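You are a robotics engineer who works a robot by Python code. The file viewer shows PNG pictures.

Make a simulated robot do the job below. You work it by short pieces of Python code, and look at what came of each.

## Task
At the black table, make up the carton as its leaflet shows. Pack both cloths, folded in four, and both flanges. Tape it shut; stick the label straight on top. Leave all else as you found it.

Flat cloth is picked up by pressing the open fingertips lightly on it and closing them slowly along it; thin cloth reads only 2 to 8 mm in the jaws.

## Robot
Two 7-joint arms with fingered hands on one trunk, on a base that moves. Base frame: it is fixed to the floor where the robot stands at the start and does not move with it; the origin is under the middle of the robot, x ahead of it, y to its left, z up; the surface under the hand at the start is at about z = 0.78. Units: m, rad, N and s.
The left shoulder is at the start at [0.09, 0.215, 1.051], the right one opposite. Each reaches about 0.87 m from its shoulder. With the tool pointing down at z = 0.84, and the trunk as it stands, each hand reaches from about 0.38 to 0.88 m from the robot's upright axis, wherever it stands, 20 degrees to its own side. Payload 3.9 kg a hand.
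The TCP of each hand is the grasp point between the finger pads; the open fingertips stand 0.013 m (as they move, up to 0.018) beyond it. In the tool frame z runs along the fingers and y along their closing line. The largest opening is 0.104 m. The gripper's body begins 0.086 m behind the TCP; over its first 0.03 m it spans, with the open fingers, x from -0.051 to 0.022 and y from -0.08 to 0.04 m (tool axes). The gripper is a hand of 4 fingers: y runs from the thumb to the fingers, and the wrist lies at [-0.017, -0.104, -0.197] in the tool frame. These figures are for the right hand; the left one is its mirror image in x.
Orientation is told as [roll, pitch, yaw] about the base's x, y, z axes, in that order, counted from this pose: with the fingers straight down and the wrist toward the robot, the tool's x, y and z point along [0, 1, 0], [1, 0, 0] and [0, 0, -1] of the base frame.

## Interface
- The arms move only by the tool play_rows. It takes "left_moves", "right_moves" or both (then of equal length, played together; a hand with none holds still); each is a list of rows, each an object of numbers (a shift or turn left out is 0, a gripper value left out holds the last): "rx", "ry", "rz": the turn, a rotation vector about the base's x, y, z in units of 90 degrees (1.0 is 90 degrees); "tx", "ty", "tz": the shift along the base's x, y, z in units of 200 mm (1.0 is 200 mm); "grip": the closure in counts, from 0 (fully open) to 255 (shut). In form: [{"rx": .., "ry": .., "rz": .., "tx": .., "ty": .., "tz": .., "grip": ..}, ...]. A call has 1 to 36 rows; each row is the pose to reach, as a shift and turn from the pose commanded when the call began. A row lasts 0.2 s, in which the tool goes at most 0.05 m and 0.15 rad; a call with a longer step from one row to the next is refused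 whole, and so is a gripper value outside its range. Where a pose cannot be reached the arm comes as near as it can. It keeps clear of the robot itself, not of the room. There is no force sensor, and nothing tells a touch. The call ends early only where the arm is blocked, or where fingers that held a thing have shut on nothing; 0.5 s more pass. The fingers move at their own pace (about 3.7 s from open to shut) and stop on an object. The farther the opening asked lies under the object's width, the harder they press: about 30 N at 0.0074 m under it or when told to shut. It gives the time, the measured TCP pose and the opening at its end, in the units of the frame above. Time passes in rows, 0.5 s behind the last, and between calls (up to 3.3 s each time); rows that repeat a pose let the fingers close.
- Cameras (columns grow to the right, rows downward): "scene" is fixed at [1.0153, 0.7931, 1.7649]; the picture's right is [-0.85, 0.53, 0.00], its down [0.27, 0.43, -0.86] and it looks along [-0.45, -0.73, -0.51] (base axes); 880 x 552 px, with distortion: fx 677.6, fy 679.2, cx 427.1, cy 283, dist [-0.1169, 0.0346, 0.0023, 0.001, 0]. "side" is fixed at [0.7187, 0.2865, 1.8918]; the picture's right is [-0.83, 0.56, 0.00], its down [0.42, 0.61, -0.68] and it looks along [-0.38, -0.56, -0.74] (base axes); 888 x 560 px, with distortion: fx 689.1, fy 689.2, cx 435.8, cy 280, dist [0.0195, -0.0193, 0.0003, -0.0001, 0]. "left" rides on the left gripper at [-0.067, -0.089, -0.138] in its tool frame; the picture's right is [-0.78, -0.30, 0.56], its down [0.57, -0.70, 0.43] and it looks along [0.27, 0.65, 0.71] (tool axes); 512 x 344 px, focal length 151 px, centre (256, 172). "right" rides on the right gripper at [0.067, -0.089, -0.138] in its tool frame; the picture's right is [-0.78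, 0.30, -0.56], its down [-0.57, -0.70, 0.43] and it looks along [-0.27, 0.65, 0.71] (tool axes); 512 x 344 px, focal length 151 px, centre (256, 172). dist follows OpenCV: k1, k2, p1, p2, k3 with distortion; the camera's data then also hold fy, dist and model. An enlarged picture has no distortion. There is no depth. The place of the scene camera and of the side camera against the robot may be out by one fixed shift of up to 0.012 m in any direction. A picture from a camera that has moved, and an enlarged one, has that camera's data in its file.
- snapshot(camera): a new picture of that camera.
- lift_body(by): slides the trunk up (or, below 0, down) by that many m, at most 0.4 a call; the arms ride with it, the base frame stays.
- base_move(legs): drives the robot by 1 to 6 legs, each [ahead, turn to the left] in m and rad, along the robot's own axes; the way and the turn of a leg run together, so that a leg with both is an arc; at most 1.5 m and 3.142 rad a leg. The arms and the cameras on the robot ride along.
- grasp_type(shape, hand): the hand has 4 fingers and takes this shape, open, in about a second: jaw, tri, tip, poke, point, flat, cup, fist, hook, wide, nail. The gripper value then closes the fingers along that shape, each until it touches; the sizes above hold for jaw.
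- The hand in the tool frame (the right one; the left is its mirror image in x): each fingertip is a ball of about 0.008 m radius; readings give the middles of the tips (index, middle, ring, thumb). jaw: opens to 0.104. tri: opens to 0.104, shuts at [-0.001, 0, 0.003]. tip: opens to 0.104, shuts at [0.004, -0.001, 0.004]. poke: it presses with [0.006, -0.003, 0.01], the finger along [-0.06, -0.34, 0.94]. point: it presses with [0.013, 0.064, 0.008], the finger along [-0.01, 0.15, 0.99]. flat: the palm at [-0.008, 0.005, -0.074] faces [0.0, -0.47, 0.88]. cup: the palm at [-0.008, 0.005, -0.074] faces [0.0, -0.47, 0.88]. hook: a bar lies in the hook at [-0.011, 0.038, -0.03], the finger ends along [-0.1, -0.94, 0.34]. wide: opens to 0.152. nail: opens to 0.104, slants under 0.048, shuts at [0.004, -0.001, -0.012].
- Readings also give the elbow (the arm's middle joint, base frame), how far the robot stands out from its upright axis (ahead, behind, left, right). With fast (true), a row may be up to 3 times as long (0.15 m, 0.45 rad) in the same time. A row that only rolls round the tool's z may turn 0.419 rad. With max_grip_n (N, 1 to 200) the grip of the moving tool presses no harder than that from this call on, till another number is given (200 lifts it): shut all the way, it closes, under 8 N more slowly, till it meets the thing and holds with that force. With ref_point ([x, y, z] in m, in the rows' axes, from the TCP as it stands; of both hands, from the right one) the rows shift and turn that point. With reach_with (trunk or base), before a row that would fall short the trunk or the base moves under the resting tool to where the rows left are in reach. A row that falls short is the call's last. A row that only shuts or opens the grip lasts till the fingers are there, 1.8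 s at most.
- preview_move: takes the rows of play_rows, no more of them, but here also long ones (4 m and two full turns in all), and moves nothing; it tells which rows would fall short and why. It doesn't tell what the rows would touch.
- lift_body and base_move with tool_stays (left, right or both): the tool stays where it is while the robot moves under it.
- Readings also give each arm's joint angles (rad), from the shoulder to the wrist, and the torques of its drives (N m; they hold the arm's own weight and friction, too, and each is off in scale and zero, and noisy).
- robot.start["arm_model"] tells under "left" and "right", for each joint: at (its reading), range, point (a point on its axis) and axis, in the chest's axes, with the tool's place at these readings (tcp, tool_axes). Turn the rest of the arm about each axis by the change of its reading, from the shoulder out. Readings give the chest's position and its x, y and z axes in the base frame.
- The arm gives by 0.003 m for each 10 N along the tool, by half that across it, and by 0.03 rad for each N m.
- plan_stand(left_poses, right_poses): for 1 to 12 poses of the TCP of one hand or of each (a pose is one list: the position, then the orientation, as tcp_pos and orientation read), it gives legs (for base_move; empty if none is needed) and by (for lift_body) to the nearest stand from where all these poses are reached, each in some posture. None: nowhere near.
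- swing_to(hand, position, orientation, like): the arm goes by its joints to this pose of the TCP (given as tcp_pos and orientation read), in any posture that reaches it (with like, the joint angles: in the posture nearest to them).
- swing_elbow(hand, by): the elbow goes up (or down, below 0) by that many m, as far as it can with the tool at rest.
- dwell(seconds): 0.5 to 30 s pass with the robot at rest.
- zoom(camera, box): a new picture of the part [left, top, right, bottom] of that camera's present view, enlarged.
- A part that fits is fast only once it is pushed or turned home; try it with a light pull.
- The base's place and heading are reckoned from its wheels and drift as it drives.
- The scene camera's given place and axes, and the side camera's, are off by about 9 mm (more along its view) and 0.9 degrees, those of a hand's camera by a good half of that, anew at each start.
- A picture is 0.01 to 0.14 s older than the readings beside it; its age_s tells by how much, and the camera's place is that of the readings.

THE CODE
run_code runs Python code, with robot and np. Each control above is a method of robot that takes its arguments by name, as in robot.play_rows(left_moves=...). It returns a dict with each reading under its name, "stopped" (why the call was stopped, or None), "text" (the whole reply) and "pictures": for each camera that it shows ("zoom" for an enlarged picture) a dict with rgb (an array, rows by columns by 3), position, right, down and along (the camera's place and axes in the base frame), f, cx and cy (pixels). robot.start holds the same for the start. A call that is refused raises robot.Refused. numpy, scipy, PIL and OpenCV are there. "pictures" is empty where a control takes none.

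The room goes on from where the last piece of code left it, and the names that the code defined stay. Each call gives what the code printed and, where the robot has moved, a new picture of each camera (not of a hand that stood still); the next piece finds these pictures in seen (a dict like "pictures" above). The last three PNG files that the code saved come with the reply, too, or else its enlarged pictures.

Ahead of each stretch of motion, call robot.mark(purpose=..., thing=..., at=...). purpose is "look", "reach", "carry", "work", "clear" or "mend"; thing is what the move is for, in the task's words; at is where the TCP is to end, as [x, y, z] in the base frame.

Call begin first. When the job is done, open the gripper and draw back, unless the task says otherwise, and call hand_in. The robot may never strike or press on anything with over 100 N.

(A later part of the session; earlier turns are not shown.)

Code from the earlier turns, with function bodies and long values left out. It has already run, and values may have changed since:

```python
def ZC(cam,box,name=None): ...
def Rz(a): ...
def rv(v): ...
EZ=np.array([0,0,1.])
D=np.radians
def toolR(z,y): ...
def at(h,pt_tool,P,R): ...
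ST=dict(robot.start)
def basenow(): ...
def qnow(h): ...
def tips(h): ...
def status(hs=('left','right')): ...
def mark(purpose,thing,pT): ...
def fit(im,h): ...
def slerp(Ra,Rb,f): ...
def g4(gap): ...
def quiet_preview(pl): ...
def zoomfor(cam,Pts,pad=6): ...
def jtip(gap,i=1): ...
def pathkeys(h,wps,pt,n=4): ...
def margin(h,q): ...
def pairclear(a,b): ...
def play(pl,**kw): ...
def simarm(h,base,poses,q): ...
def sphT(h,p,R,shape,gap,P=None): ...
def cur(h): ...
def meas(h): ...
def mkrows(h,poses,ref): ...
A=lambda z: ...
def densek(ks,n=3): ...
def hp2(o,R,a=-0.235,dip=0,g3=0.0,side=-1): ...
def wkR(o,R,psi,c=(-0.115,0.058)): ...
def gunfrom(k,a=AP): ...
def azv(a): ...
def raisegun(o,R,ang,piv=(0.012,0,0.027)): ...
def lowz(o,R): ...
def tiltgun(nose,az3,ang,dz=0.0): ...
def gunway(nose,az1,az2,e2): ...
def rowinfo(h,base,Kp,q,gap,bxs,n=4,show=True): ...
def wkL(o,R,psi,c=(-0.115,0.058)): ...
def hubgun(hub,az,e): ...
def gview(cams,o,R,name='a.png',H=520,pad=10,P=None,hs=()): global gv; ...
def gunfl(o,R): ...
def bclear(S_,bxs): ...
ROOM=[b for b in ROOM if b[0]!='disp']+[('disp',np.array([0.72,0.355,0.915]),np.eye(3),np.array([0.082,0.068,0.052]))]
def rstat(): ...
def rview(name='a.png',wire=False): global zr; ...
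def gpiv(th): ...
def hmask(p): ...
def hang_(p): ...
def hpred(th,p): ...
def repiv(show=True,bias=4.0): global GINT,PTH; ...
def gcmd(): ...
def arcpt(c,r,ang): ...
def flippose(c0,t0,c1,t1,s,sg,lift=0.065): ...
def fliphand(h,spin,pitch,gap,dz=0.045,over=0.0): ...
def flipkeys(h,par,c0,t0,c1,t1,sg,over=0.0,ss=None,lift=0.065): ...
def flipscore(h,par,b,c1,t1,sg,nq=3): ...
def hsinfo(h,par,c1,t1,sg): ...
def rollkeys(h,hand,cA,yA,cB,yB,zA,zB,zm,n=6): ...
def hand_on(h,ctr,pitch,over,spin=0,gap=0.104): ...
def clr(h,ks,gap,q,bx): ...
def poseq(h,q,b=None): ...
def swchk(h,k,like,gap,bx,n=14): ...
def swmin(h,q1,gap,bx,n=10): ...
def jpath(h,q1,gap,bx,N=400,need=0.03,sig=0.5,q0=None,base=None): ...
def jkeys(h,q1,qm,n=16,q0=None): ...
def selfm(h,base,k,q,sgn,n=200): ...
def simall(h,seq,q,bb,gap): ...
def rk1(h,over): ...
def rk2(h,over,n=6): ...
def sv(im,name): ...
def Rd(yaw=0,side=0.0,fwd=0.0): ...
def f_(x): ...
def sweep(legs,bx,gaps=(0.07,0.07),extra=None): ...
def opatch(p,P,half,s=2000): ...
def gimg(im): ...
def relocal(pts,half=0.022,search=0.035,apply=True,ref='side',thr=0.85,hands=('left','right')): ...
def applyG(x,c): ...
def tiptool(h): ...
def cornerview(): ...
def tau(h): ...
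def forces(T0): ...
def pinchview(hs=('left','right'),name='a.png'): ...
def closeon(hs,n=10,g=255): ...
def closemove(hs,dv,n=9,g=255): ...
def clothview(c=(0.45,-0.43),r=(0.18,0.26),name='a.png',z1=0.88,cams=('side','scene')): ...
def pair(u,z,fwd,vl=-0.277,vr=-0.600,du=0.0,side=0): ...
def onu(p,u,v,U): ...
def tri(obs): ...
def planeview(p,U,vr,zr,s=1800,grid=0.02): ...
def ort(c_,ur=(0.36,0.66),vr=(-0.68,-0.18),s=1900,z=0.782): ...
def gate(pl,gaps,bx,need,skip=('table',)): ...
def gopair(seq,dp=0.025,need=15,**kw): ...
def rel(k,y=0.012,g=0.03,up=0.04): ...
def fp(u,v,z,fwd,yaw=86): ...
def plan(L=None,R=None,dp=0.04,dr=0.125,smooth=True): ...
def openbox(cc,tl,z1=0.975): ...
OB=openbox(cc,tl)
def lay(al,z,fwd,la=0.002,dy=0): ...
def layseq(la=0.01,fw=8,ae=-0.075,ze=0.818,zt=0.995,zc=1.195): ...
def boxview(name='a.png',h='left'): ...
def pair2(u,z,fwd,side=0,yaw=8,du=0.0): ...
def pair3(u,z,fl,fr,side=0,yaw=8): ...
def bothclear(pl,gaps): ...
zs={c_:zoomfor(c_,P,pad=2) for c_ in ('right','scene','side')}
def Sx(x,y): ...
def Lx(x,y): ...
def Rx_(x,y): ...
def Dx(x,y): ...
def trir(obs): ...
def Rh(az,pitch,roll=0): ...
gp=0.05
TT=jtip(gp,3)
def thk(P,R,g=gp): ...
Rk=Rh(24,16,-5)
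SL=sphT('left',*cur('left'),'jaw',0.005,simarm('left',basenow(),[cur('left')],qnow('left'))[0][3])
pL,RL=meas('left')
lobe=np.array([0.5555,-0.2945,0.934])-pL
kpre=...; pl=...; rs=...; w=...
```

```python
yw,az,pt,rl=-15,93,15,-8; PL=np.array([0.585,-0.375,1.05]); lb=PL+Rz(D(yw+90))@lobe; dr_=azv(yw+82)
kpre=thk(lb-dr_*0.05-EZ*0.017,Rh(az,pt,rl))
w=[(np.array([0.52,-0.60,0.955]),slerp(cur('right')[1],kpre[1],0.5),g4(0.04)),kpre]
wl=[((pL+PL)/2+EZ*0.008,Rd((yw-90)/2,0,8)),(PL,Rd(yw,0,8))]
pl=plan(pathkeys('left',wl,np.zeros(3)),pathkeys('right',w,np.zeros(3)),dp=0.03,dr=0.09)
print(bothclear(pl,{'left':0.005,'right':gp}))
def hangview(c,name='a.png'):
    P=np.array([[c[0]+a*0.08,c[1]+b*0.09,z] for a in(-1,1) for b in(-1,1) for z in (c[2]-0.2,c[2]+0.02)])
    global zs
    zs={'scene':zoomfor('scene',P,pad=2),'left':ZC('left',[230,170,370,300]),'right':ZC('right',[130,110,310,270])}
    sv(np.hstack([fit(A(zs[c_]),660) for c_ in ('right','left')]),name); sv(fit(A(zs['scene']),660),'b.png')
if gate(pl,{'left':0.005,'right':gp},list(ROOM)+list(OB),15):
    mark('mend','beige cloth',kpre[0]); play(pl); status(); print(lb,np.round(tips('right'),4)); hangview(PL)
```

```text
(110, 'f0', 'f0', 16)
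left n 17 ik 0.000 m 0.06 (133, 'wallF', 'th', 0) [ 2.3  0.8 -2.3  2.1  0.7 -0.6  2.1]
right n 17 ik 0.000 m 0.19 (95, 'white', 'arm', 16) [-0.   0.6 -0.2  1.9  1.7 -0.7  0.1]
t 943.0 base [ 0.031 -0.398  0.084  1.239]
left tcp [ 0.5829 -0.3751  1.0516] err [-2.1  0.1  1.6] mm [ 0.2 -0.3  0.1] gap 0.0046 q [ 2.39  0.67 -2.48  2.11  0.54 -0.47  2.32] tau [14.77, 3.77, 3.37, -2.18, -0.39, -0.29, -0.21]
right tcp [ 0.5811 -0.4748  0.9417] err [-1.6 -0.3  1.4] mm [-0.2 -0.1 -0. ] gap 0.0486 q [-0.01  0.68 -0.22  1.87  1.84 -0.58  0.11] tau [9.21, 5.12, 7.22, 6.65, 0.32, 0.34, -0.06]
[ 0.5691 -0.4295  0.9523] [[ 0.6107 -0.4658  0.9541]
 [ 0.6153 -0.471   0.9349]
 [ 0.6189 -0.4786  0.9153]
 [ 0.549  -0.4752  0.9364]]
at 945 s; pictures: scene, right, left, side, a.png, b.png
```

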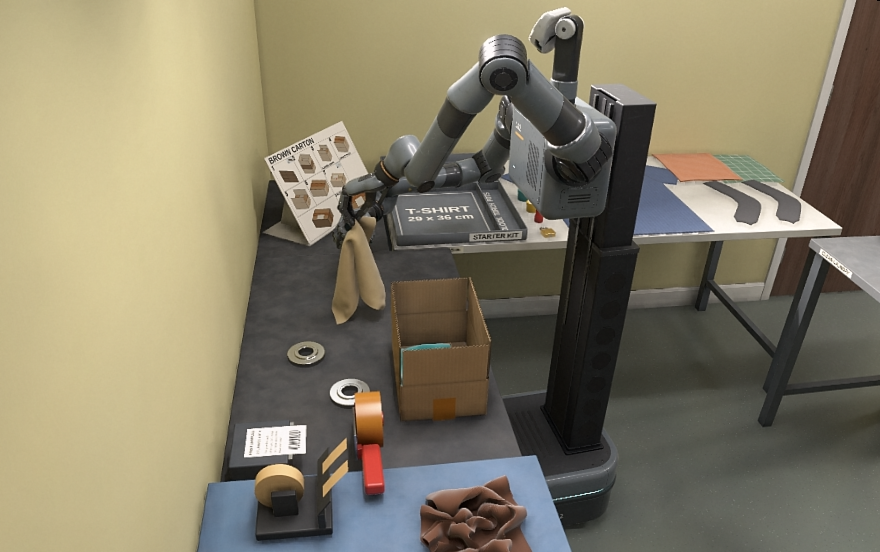

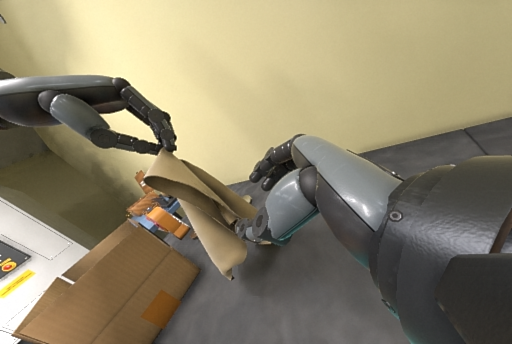

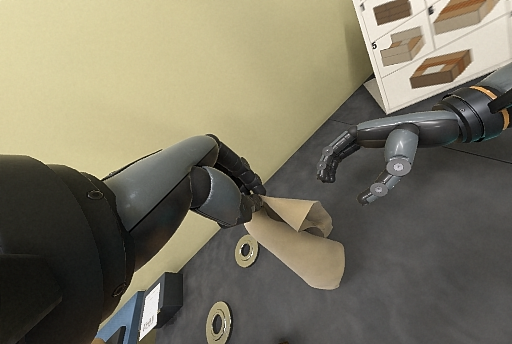

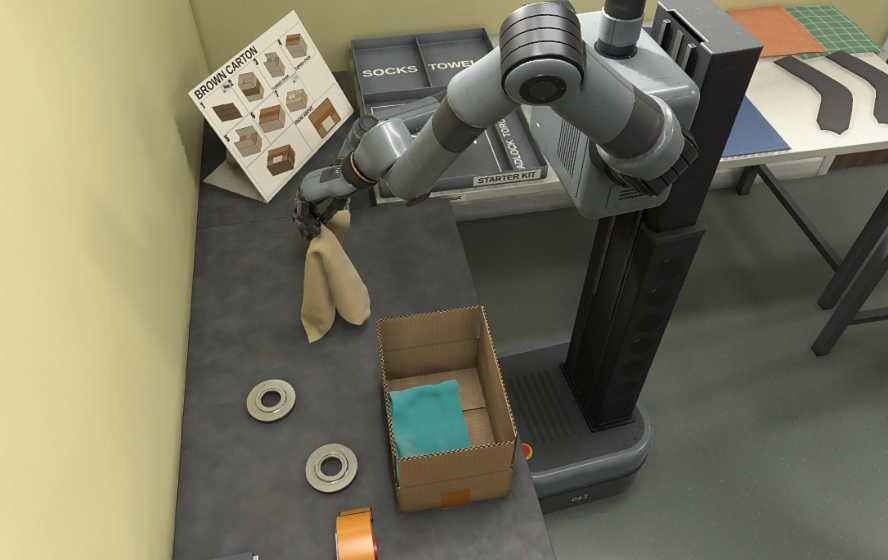

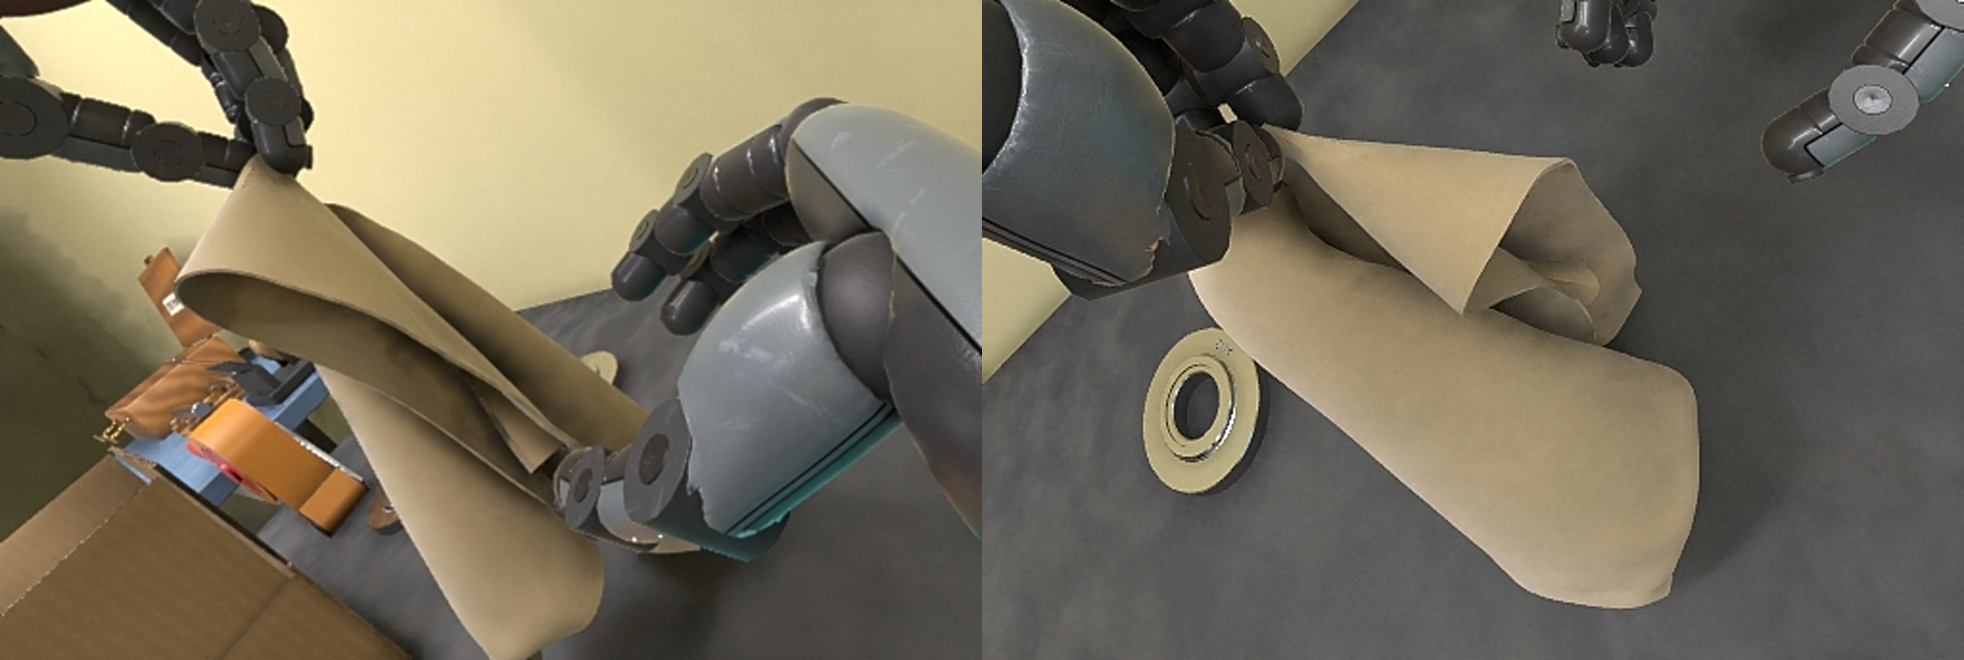

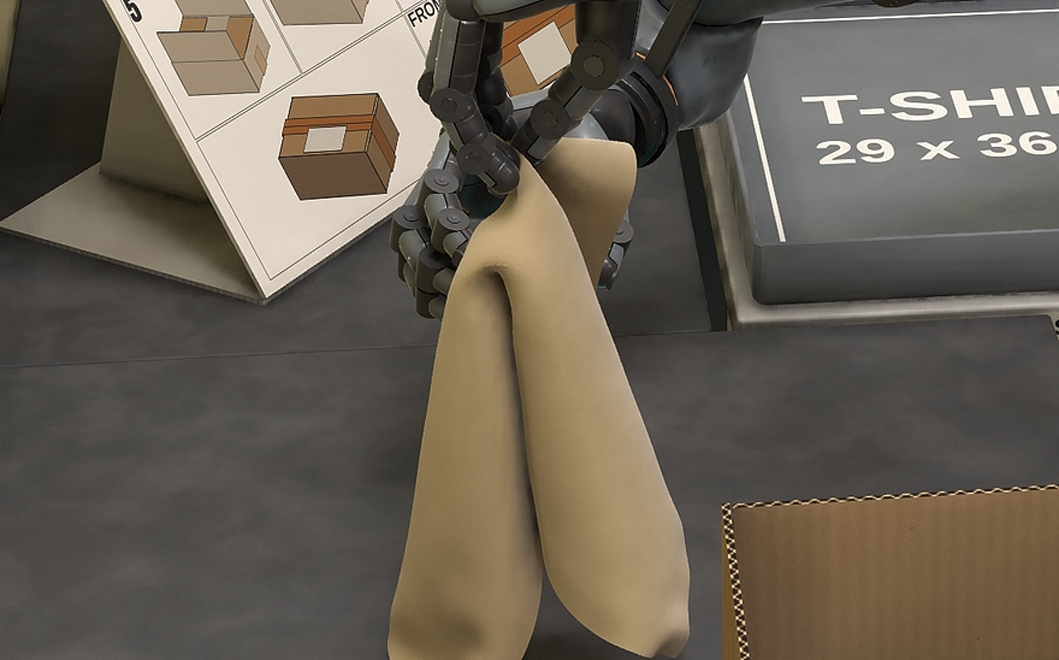

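```python
zr=ZC('right',[195,185,265,255]); zl=ZC('left',[295,195,350,250])
sv(np.hstack([fit(A(zr),660),fit(A(zl),660)]),'a.png')
s_=344/660.
for l in [(1597,285),(1595,340),(1560,283)]:
    print(l,trir([(zs['right'],533*s_,472*s_),(zs['left'],(l[0]-982)*s_,l[1]*s_)]))
print('outer',trir([(zs['right'],180*s_,283*s_),(zs['left'],(1566-982)*s_,158*s_)]))
```

```text
(1597, 285) (array([ 0.5671, -0.4104,  0.9138]), [array([ 0.9, -2.5]), array([2. , 2.5])])
(1595, 340) (array([ 0.5658, -0.3981,  0.9049]), [array([-2.5,  6.2]), array([-5. , -6.8])])
(1560, 283) (array([ 0.5737, -0.4018,  0.9098]), [array([ 2.2, -7.1]), array([5.7, 7. ])])
outer (array([ 0.5345, -0.4244,  1.0353]), [array([ 3.5, -8.1]), array([6.9, 9.5])])
at 949 s; pictures: a.png
```

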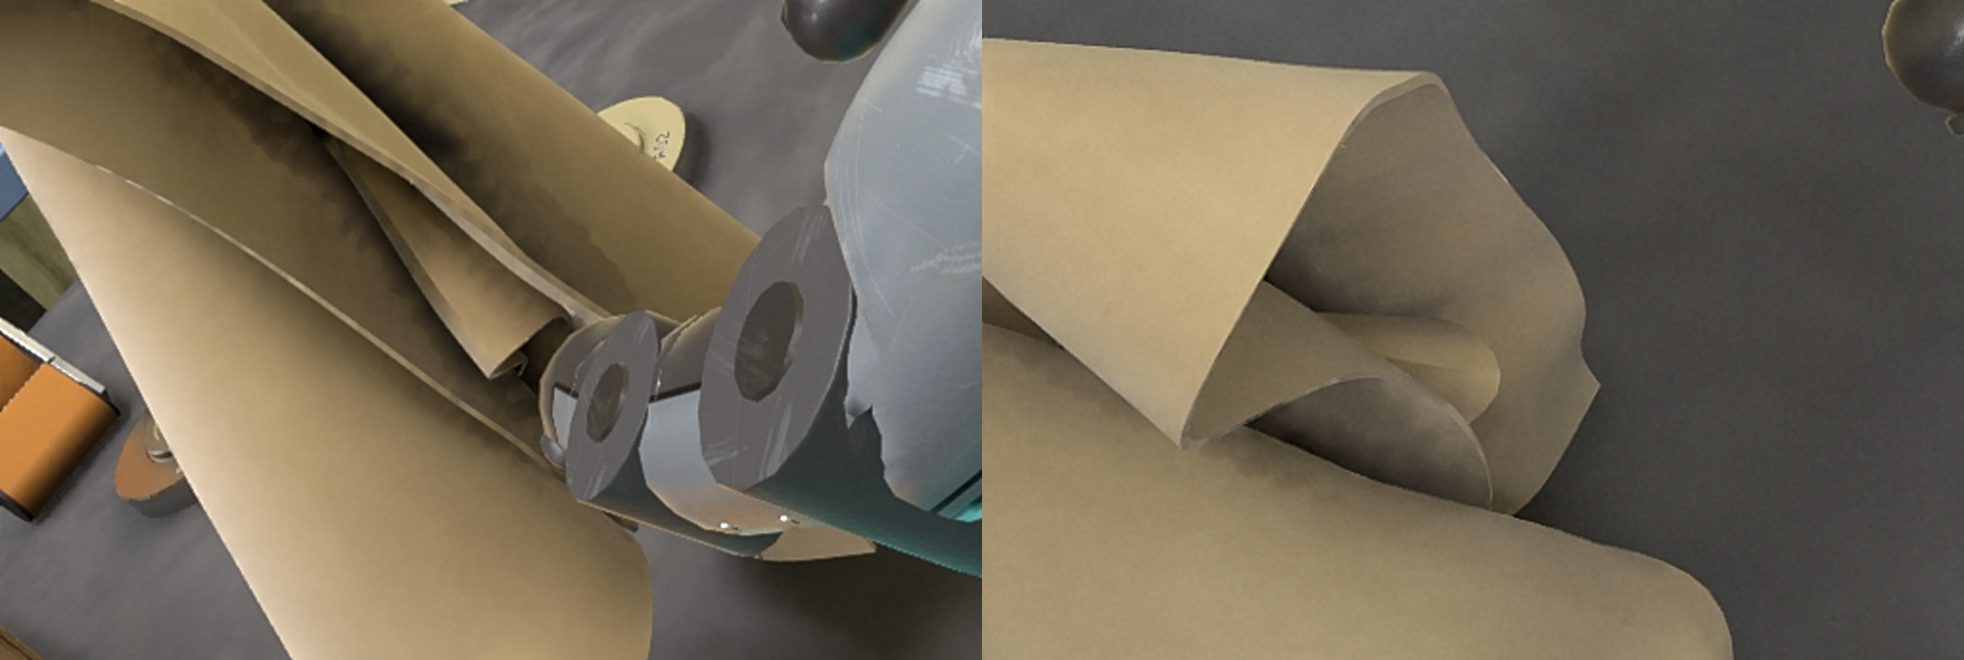

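```python
PL2=np.array([0.585,-0.375,1.11]); kR=(np.array([0.600,-0.478,0.903]),Rh(100,15,-8),g4(0.04))
pl=plan([(PL2,Rd(-15,0,12))],[kR],dp=0.02)
if gate(pl,{'left':0.005,'right':0.04},list(ROOM)+list(OB),15):
    mark('mend','beige cloth',kR[0]); play(pl); status(); print(np.round(tips('right'),4))
    zr=ZC('right',[190,150,310,270]); zl=ZC('left',[285,185,365,265]); zsn=zoomfor('side',np.array([[0.585+a*0.07,-0.40+b*0.07,z] for a in(-1,1) for b in(-1,1) for z in (0.84,0.98)]),pad=2)
    zc_=zoomfor('scene',np.array([[0.585+a*0.07,-0.40+b*0.07,z] for a in(-1,1) for b in(-1,1) for z in (0.84,0.98)]),pad=2)
    sv(np.hstack([fit(A(zr),660),fit(A(zl),660)]),'a.png'); sv(np.hstack([fit(A(zc_),600),fit(A(zsn),600)]),'b.png')
```

```text
left n 5 ik 0.000 m 0.15 (192, 'wallF', 'f2', 0) [ 2.2  1.  -2.1  2.2  0.8 -0.7  1.9]
right n 5 ik 0.000 m 0.68 (83, 'white', 'arm', 4) [ 0.1  0.5 -0.1  1.6  1.9 -0.9 -0.1]
t 955.2 base [ 0.03  -0.398  0.084  1.239]
left tcp [ 0.583  -0.3758  1.1126] err [-2.2 -0.4  2.3] mm [ 0.2 -0.   0. ] gap 0.0046 q [ 2.39  0.86 -2.33  2.19  0.73 -0.59  2.02] tau [13.53, 2.96, 5.35, -2.74, -0.78, -0.18, -0.11]
right tcp [ 0.5982 -0.478   0.9049] err [-1.8 -0.1  1.9] mm [ 0.1 -0.  -0.1] gap 0.0403 q [ 0.12  0.58 -0.19  1.59  1.96 -0.82 -0.11] tau [11.75, 5.0, 6.24, 6.43, 0.6, 0.1, -0.06]
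[[ 0.623  -0.4661  0.9167]
 [ 0.6252 -0.4715  0.8971]
 [ 0.6309 -0.4789  0.8774]
 [ 0.5704 -0.4815  0.9009]]
at 956 s; pictures: scene, right, left, side, a.png, b.png
```

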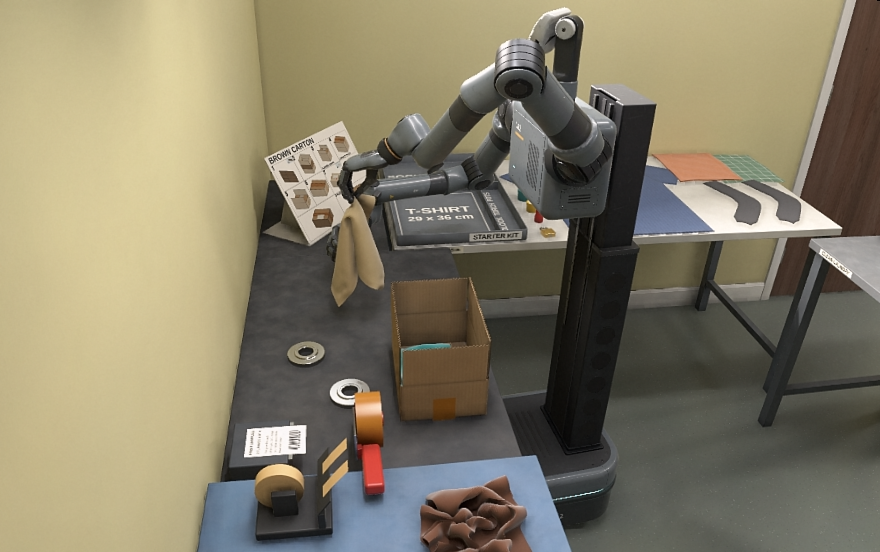

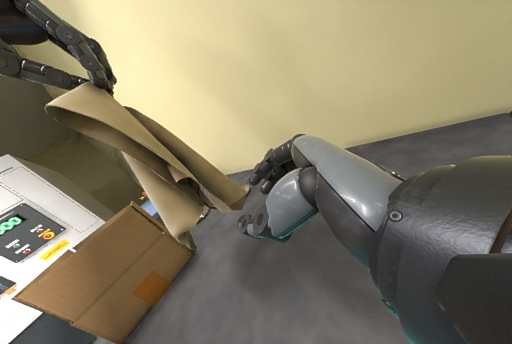

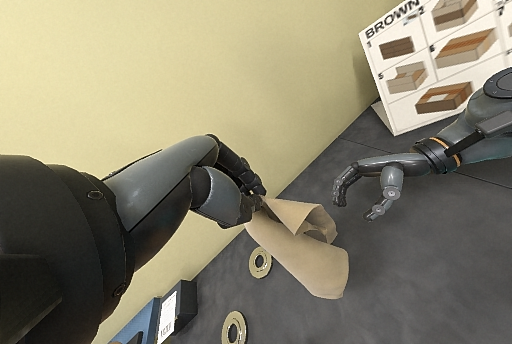

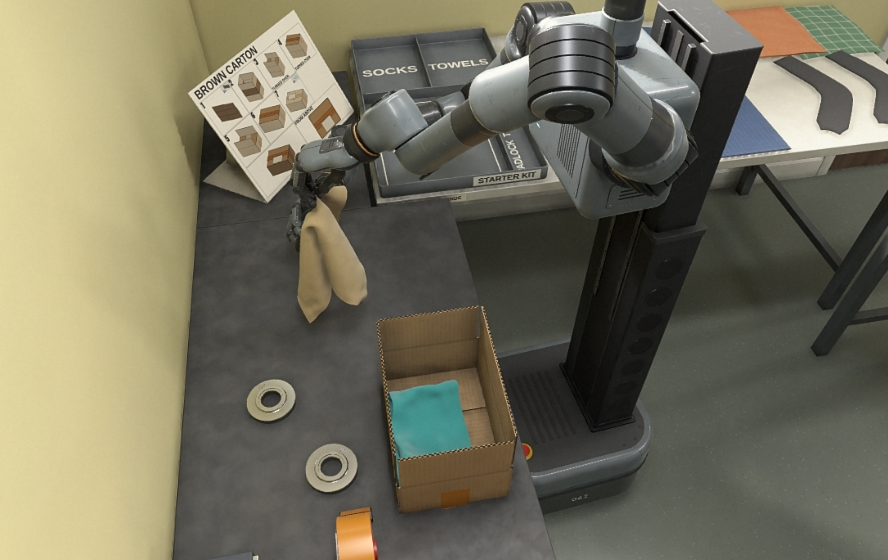

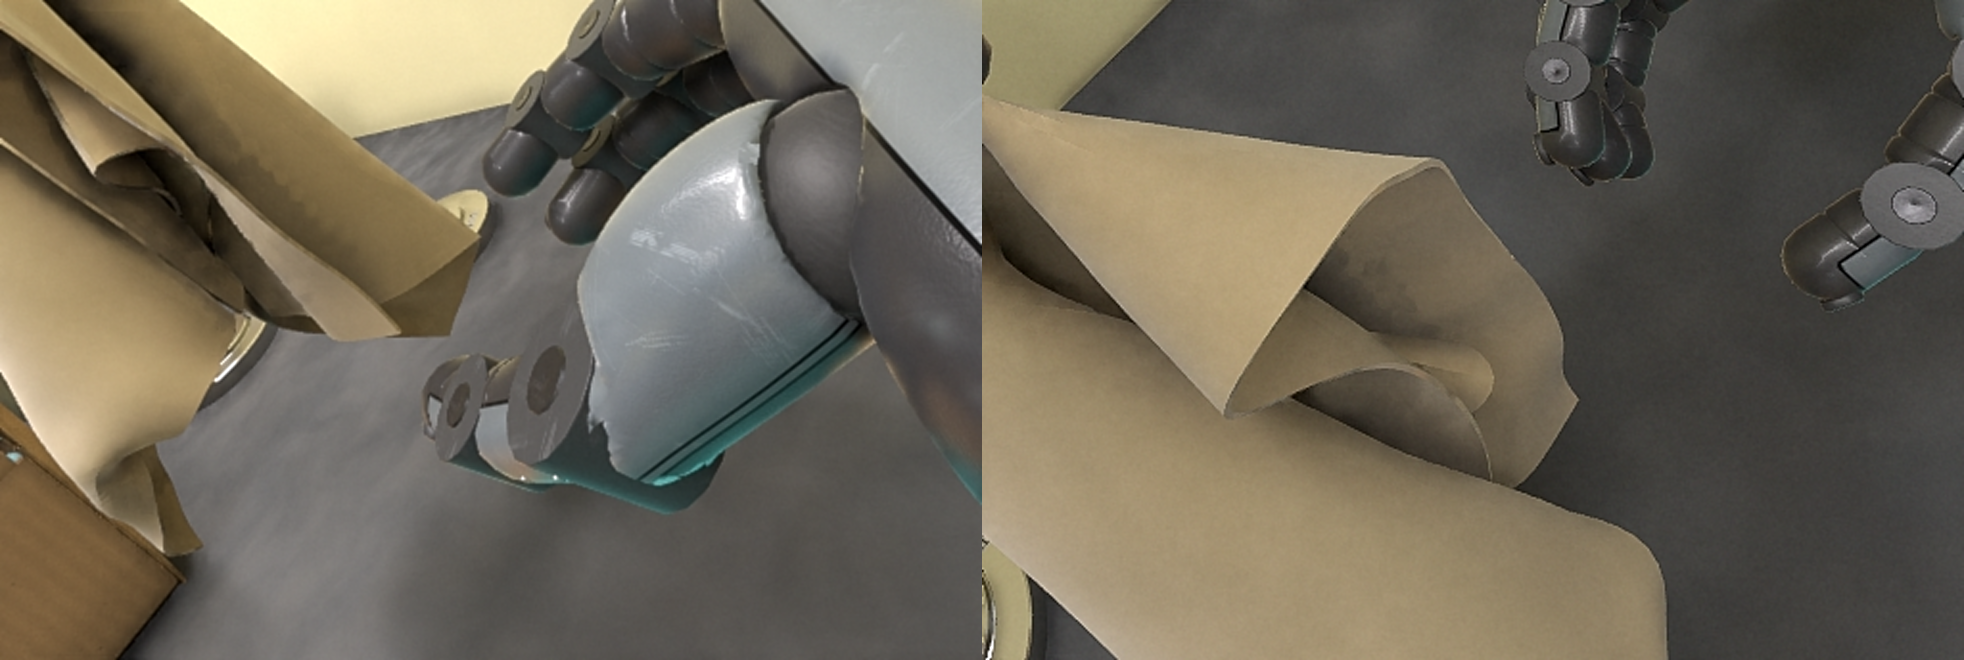

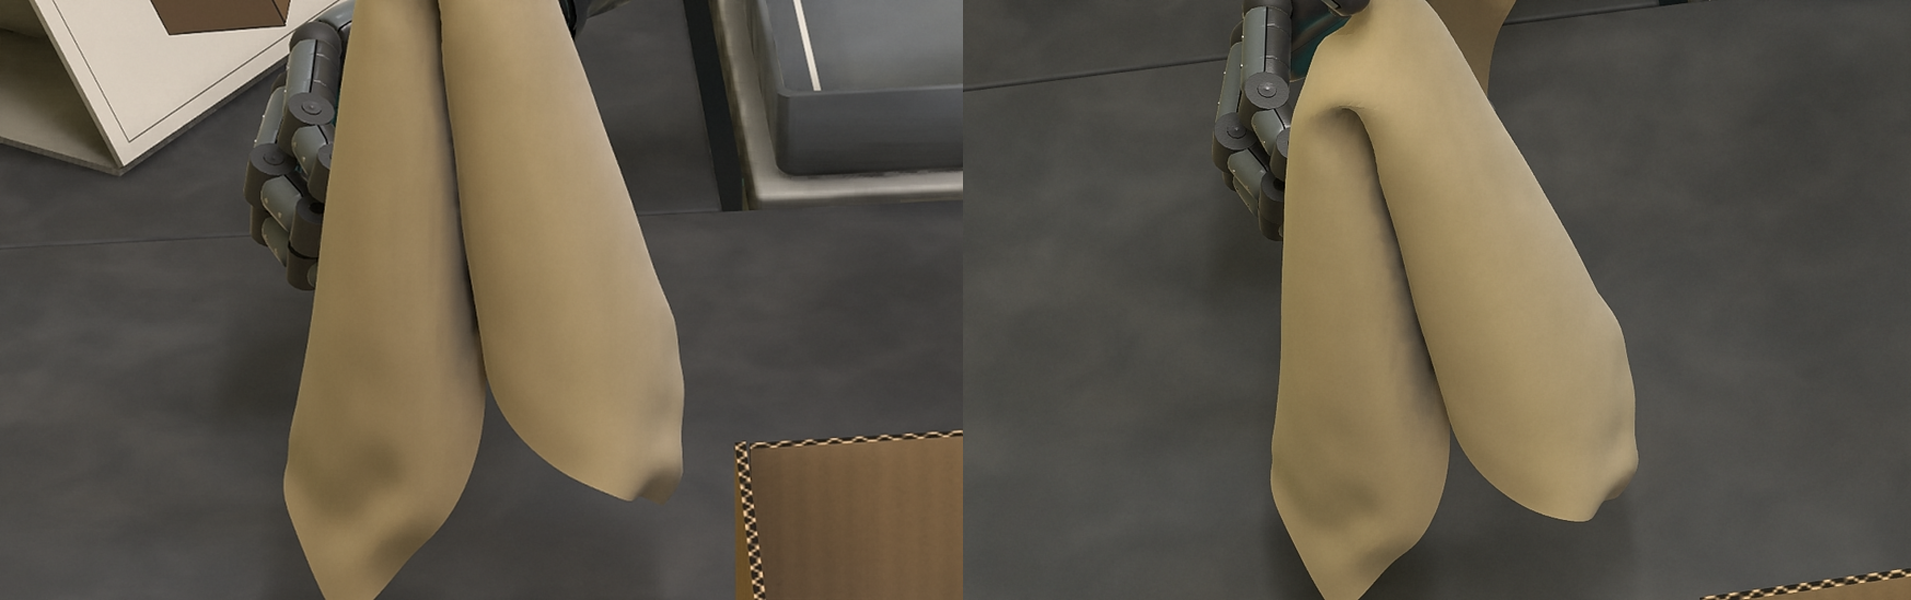

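```python
s_=344/660.
def RL_(r,l): return trir([(zr,r[0]*s_,r[1]*s_),(zl,(l[0]-982)*s_,l[1]*s_)])
print('corner',RL_((402,333),(1578,402)))
print('short',RL_((335,340),(1520,488)))
for r in [(340,275),(290,240),(240,200),(190,155)]:
    best=min([(np.abs(RL_(r,l)[1]).sum(),l) for l in [(1563,370),(1563,345),(1555,315),(1540,285),(1520,260),(1500,238),(1480,215)]]); print('long',r,best[1],RL_(r,best[1]))
print('inner tip',RL_((97,178),(1492,385)))
```

```text
corner (array([ 0.5913, -0.4225,  0.8891]), [array([-0.4,  1. ]), array([-0.9, -1. ])])
short (array([ 0.5847, -0.3978,  0.8921]), [array([-0.1,  0.3]), array([-0.3, -0.3])])
long (340, 275) (1563, 370) (array([ 0.5885, -0.4249,  0.9144]), [array([-0.8,  1.9]), array([-1.6, -2. ])])
long (290, 240) (1563, 345) (array([ 0.5845, -0.4282,  0.9315]), [array([-0.6,  1.4]), array([-1.2, -1.5])])
long (240, 200) (1555, 315) (array([ 0.5821, -0.4308,  0.9479]), [array([-0.2,  0.4]), array([-0.3, -0.4])])
long (190, 155) (1540, 285) (array([ 0.5808, -0.4323,  0.9634]), [array([ 0.1, -0.3]), array([0.3, 0.3])])
inner tip (array([ 0.5691, -0.4109,  0.9706]), [array([ 0.9, -1.8]), array([1.6, 2.1])])
at 956 s; pictures: none, as the robot has not moved
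```

```python
Rk=Rh(102,15,-8); g=g4(0.024)
pl=plan(R=[(np.array([0.599,-0.445,0.903]),Rk,g),(np.array([0.594,-0.412,0.903]),Rk,g)],dp=0.014)
mark('mend','beige cloth',[0.594,-0.412,0.903]); play(pl)
zr=ZC('right',[190,150,310,270]); zl=ZC('left',[285,185,365,265]); sv(np.hstack([fit(A(zr),620),fit(A(zl),620)]),'a.png'); print(np.round(tips('right'),4),ST['right_finger_gap'])
```

```text
[[ 0.6085 -0.4018  0.9146]
 [ 0.6112 -0.4051  0.8956]
 [ 0.6173 -0.4127  0.8768]
 [ 0.5735 -0.4136  0.9019]] 0.022
at 957 s; pictures: scene, right, side, a.png
```

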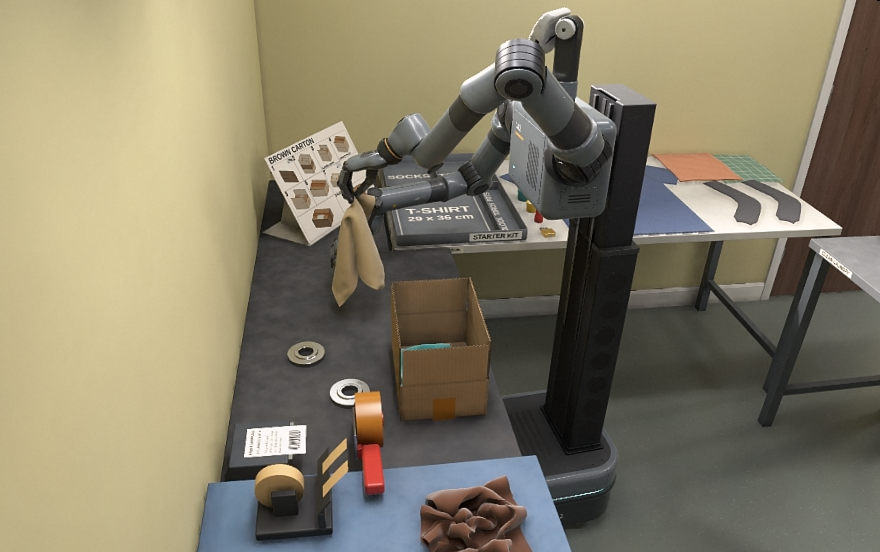

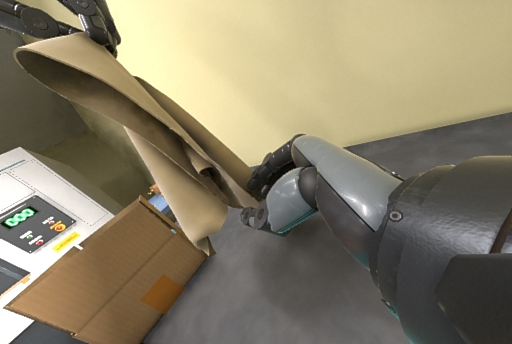

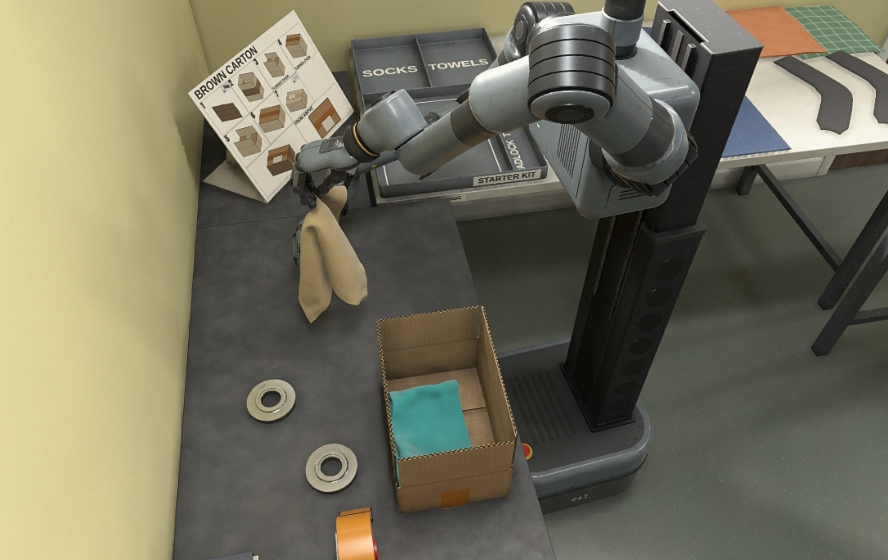

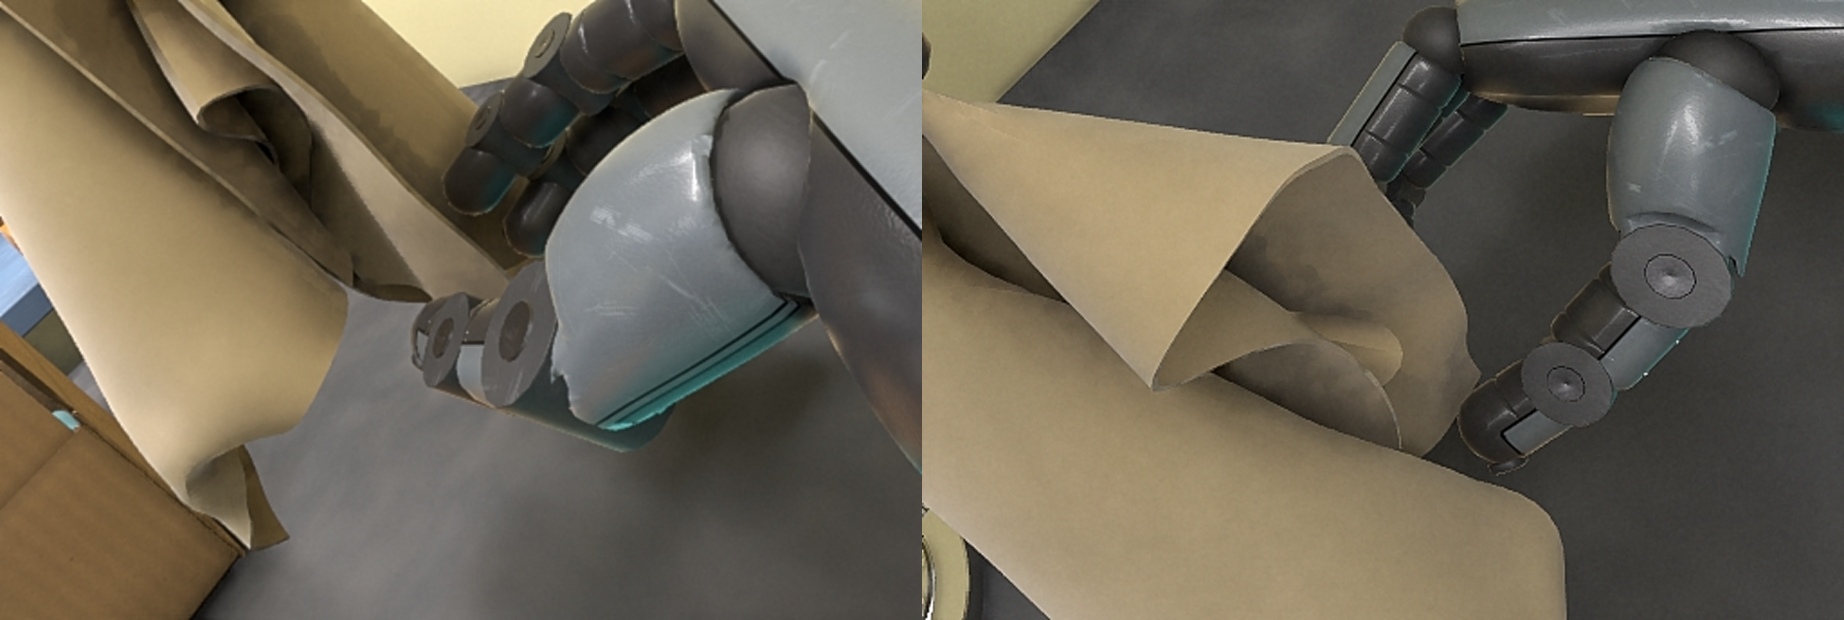

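```python
closemove(['right'],{'right':[-0.004,0.005,0.004]},n=5); print(ST['right_finger_gap'])
zr=ZC('right',[190,150,310,270]); zl=ZC('left',[285,185,365,265]); sv(np.hstack([fit(A(zr),560),fit(A(zl),560)]),'a.png')
def Lh(az,pitch,roll=0):
    z=azv(az)*np.cos(D(pitch))-EZ*np.sin(D(pitch)); y=azv(az+90); return rv(z*D(roll))@toolR(z,y)
RT_=Rd(45,0,42)
wR=[(np.array([0.59,-0.435,0.97]),Rh(98,18,-12)),(np.array([0.585,-0.47,1.07]),slerp(Rh(98,18,-12),RT_,0.35)),(np.array([0.58,-0.48,1.19]),slerp(Rh(98,18,-12),RT_,0.7)),(np.array([0.58,-0.47,1.31]),RT_)]
for KL in [(np.array([0.52,-0.36,0.97]),Lh(-35,20,0)),(np.array([0.52,-0.36,0.97]),Lh(-50,25,15)),(np.array([0.52,-0.36,0.97]),Lh(-65,25,15))]:
    R0_=cur('left')[1]
    wL=[(np.array([0.585,-0.37,1.075]),R0_,255),(np.array([0.58,-0.355,1.07]),R0_,g4(0.025)),(np.array([0.55,-0.32,1.04]),slerp(R0_,KL[1],0.45),g4(0.04)),KL+(g4(0.04),)]
    pl=plan(pathkeys('left',wL,np.zeros(3)),pathkeys('right',wR,np.zeros(3)),dp=0.035)
    gate(pl,{'left':0.04,'right':0.005},list(ROOM)+list(OB),15); print(bothclear(pl,{'left':0.04,'right':0.005}))
    rs=simarm('left',basenow(),[k[:2] for k in pl['left']],qnow('left')); print(np.round([r[0][5] for r in rs],1),np.round(rs[-1][3][3],2))
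```

```text
0.0
left n 20 ik 0.000 m 0.14 (32, 'wallN', 'arm', 16) [ 0.2  0.6 -1.2  2.  -0.9 -1.3  2.9]
right n 20 ik 0.000 m 0.13 (108, 'white', 'arm', 0) [ 0.6  1.2 -0.1  2.4  1.1 -0.9  0.5]
(67, 'f0', 'f0', 4)
[-0.6 -0.7 -0.7 -0.8 -0.8 -0.8 -0.9 -0.9 -0.9 -1.  -1.  -1.1 -1.1 -1.2 -1.2 -1.3 -1.3 -1.3 -1.3 -1.3] [ 0.15 -0.03  0.99]
left n 17 ik 0.000 m 0.17 (1, 'wallN', 'arm', 15) [ 0.4  0.9 -1.2  2.1 -0.9 -0.9  2.8]
right n 17 ik 0.000 m 0.13 (108, 'white', 'arm', 0) [ 0.6  1.2 -0.1  2.4  1.2 -0.9  0.5]
NOT PLAYED
(67, 'f0', 'f0', 4)
[-0.6 -0.7 -0.7 -0.8 -0.8 -0.8 -0.8 -0.8 -0.8 -0.8 -0.9 -0.9 -0.9 -0.9 -1.  -1.  -0.9] [0.18 0.04 1.06]
left n 16 ik 0.000 m 0.19 (-26, 'wallN', 'arm', 14) [ 0.2  0.9 -1.   2.  -0.9 -0.4  2.7]
right n 16 ik 0.000 m 0.13 (108, 'white', 'arm', 0) [ 0.6  1.2 -0.1  2.4  1.2 -0.9  0.5]
NOT PLAYED
(67, 'f0', 'f0', 4)
[-0.6 -0.7 -0.7 -0.8 -0.8 -0.8 -0.8 -0.8 -0.7 -0.7 -0.6 -0.6 -0.6 -0.6 -0.5 -0.4] [0.13 0.04 1.05]
at 961 s; pictures: scene, right, side, a.png
```

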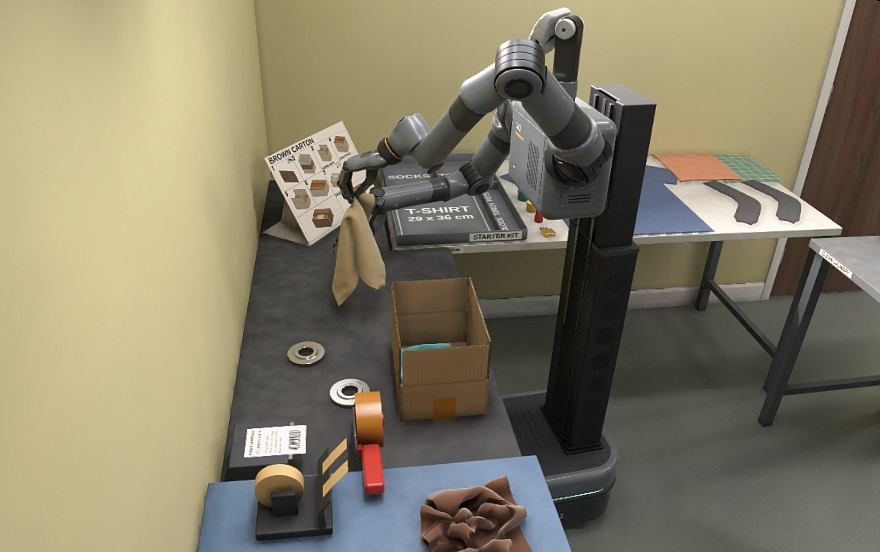

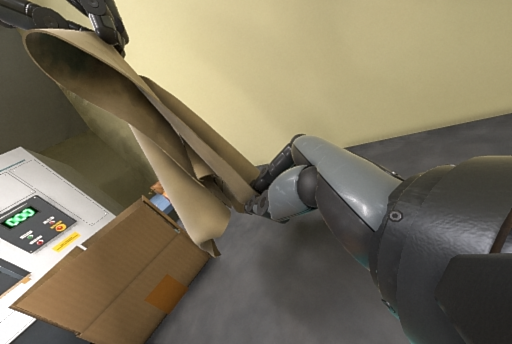

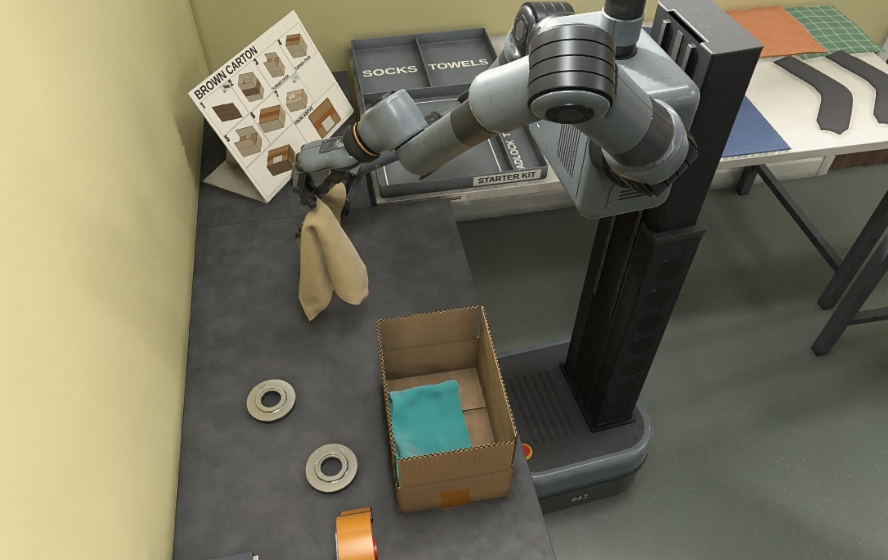

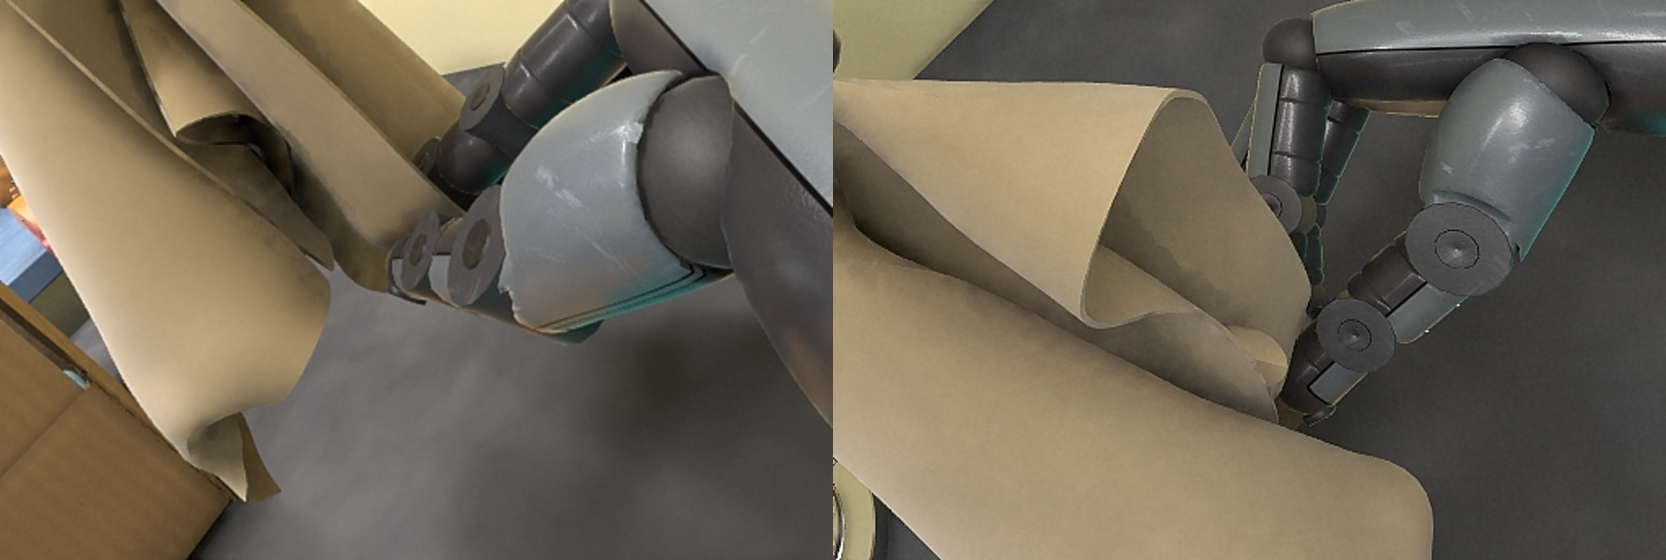

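```python
wR=[(np.array([0.595,-0.46,0.96]),Rh(98,18,-12)),(np.array([0.59,-0.515,1.04]),slerp(Rh(98,18,-12),RT_,0.3)),(np.array([0.585,-0.53,1.12]),slerp(Rh(98,18,-12),RT_,0.55))]
pl=plan(R=pathkeys('right',wR,np.zeros(3)),dp=0.025)
if gate(pl,0.005,list(ROOM)+list(OB),15):
    mark('mend','beige cloth',wR[-1][0]); play(pl); status(); pinchview(('right',),'a.png')
```

```text
right n 12 ik 0.000 m 0.27 (104, 'white', 'arm', 0) [ 0.   0.9  0.1  2.2  1.5 -0.8  0.2]
t 968.6 base [ 0.03  -0.398  0.084  1.239]
left tcp [ 0.5831 -0.3758  1.1122] err [-2.1 -0.3  1.9] mm [ 0.2 -0.   0. ] gap 0.0046 q [ 2.39  0.86 -2.33  2.19  0.73 -0.59  2.02] tau [13.58, 2.55, 4.78, -2.14, -0.71, -0.05, -0.28]
right tcp [ 0.5832 -0.53    1.1214] err [-1.7 -0.1  1.5] mm [-0.1 -0.1  0.1] gap 0.0 q [ 0.02  1.04  0.06  2.24  1.59 -0.64  0.16] tau [9.97, 7.44, 9.21, 3.35, -0.36, 0.92, 0.02]
at 969 s; pictures: scene, right, side, a.png
```

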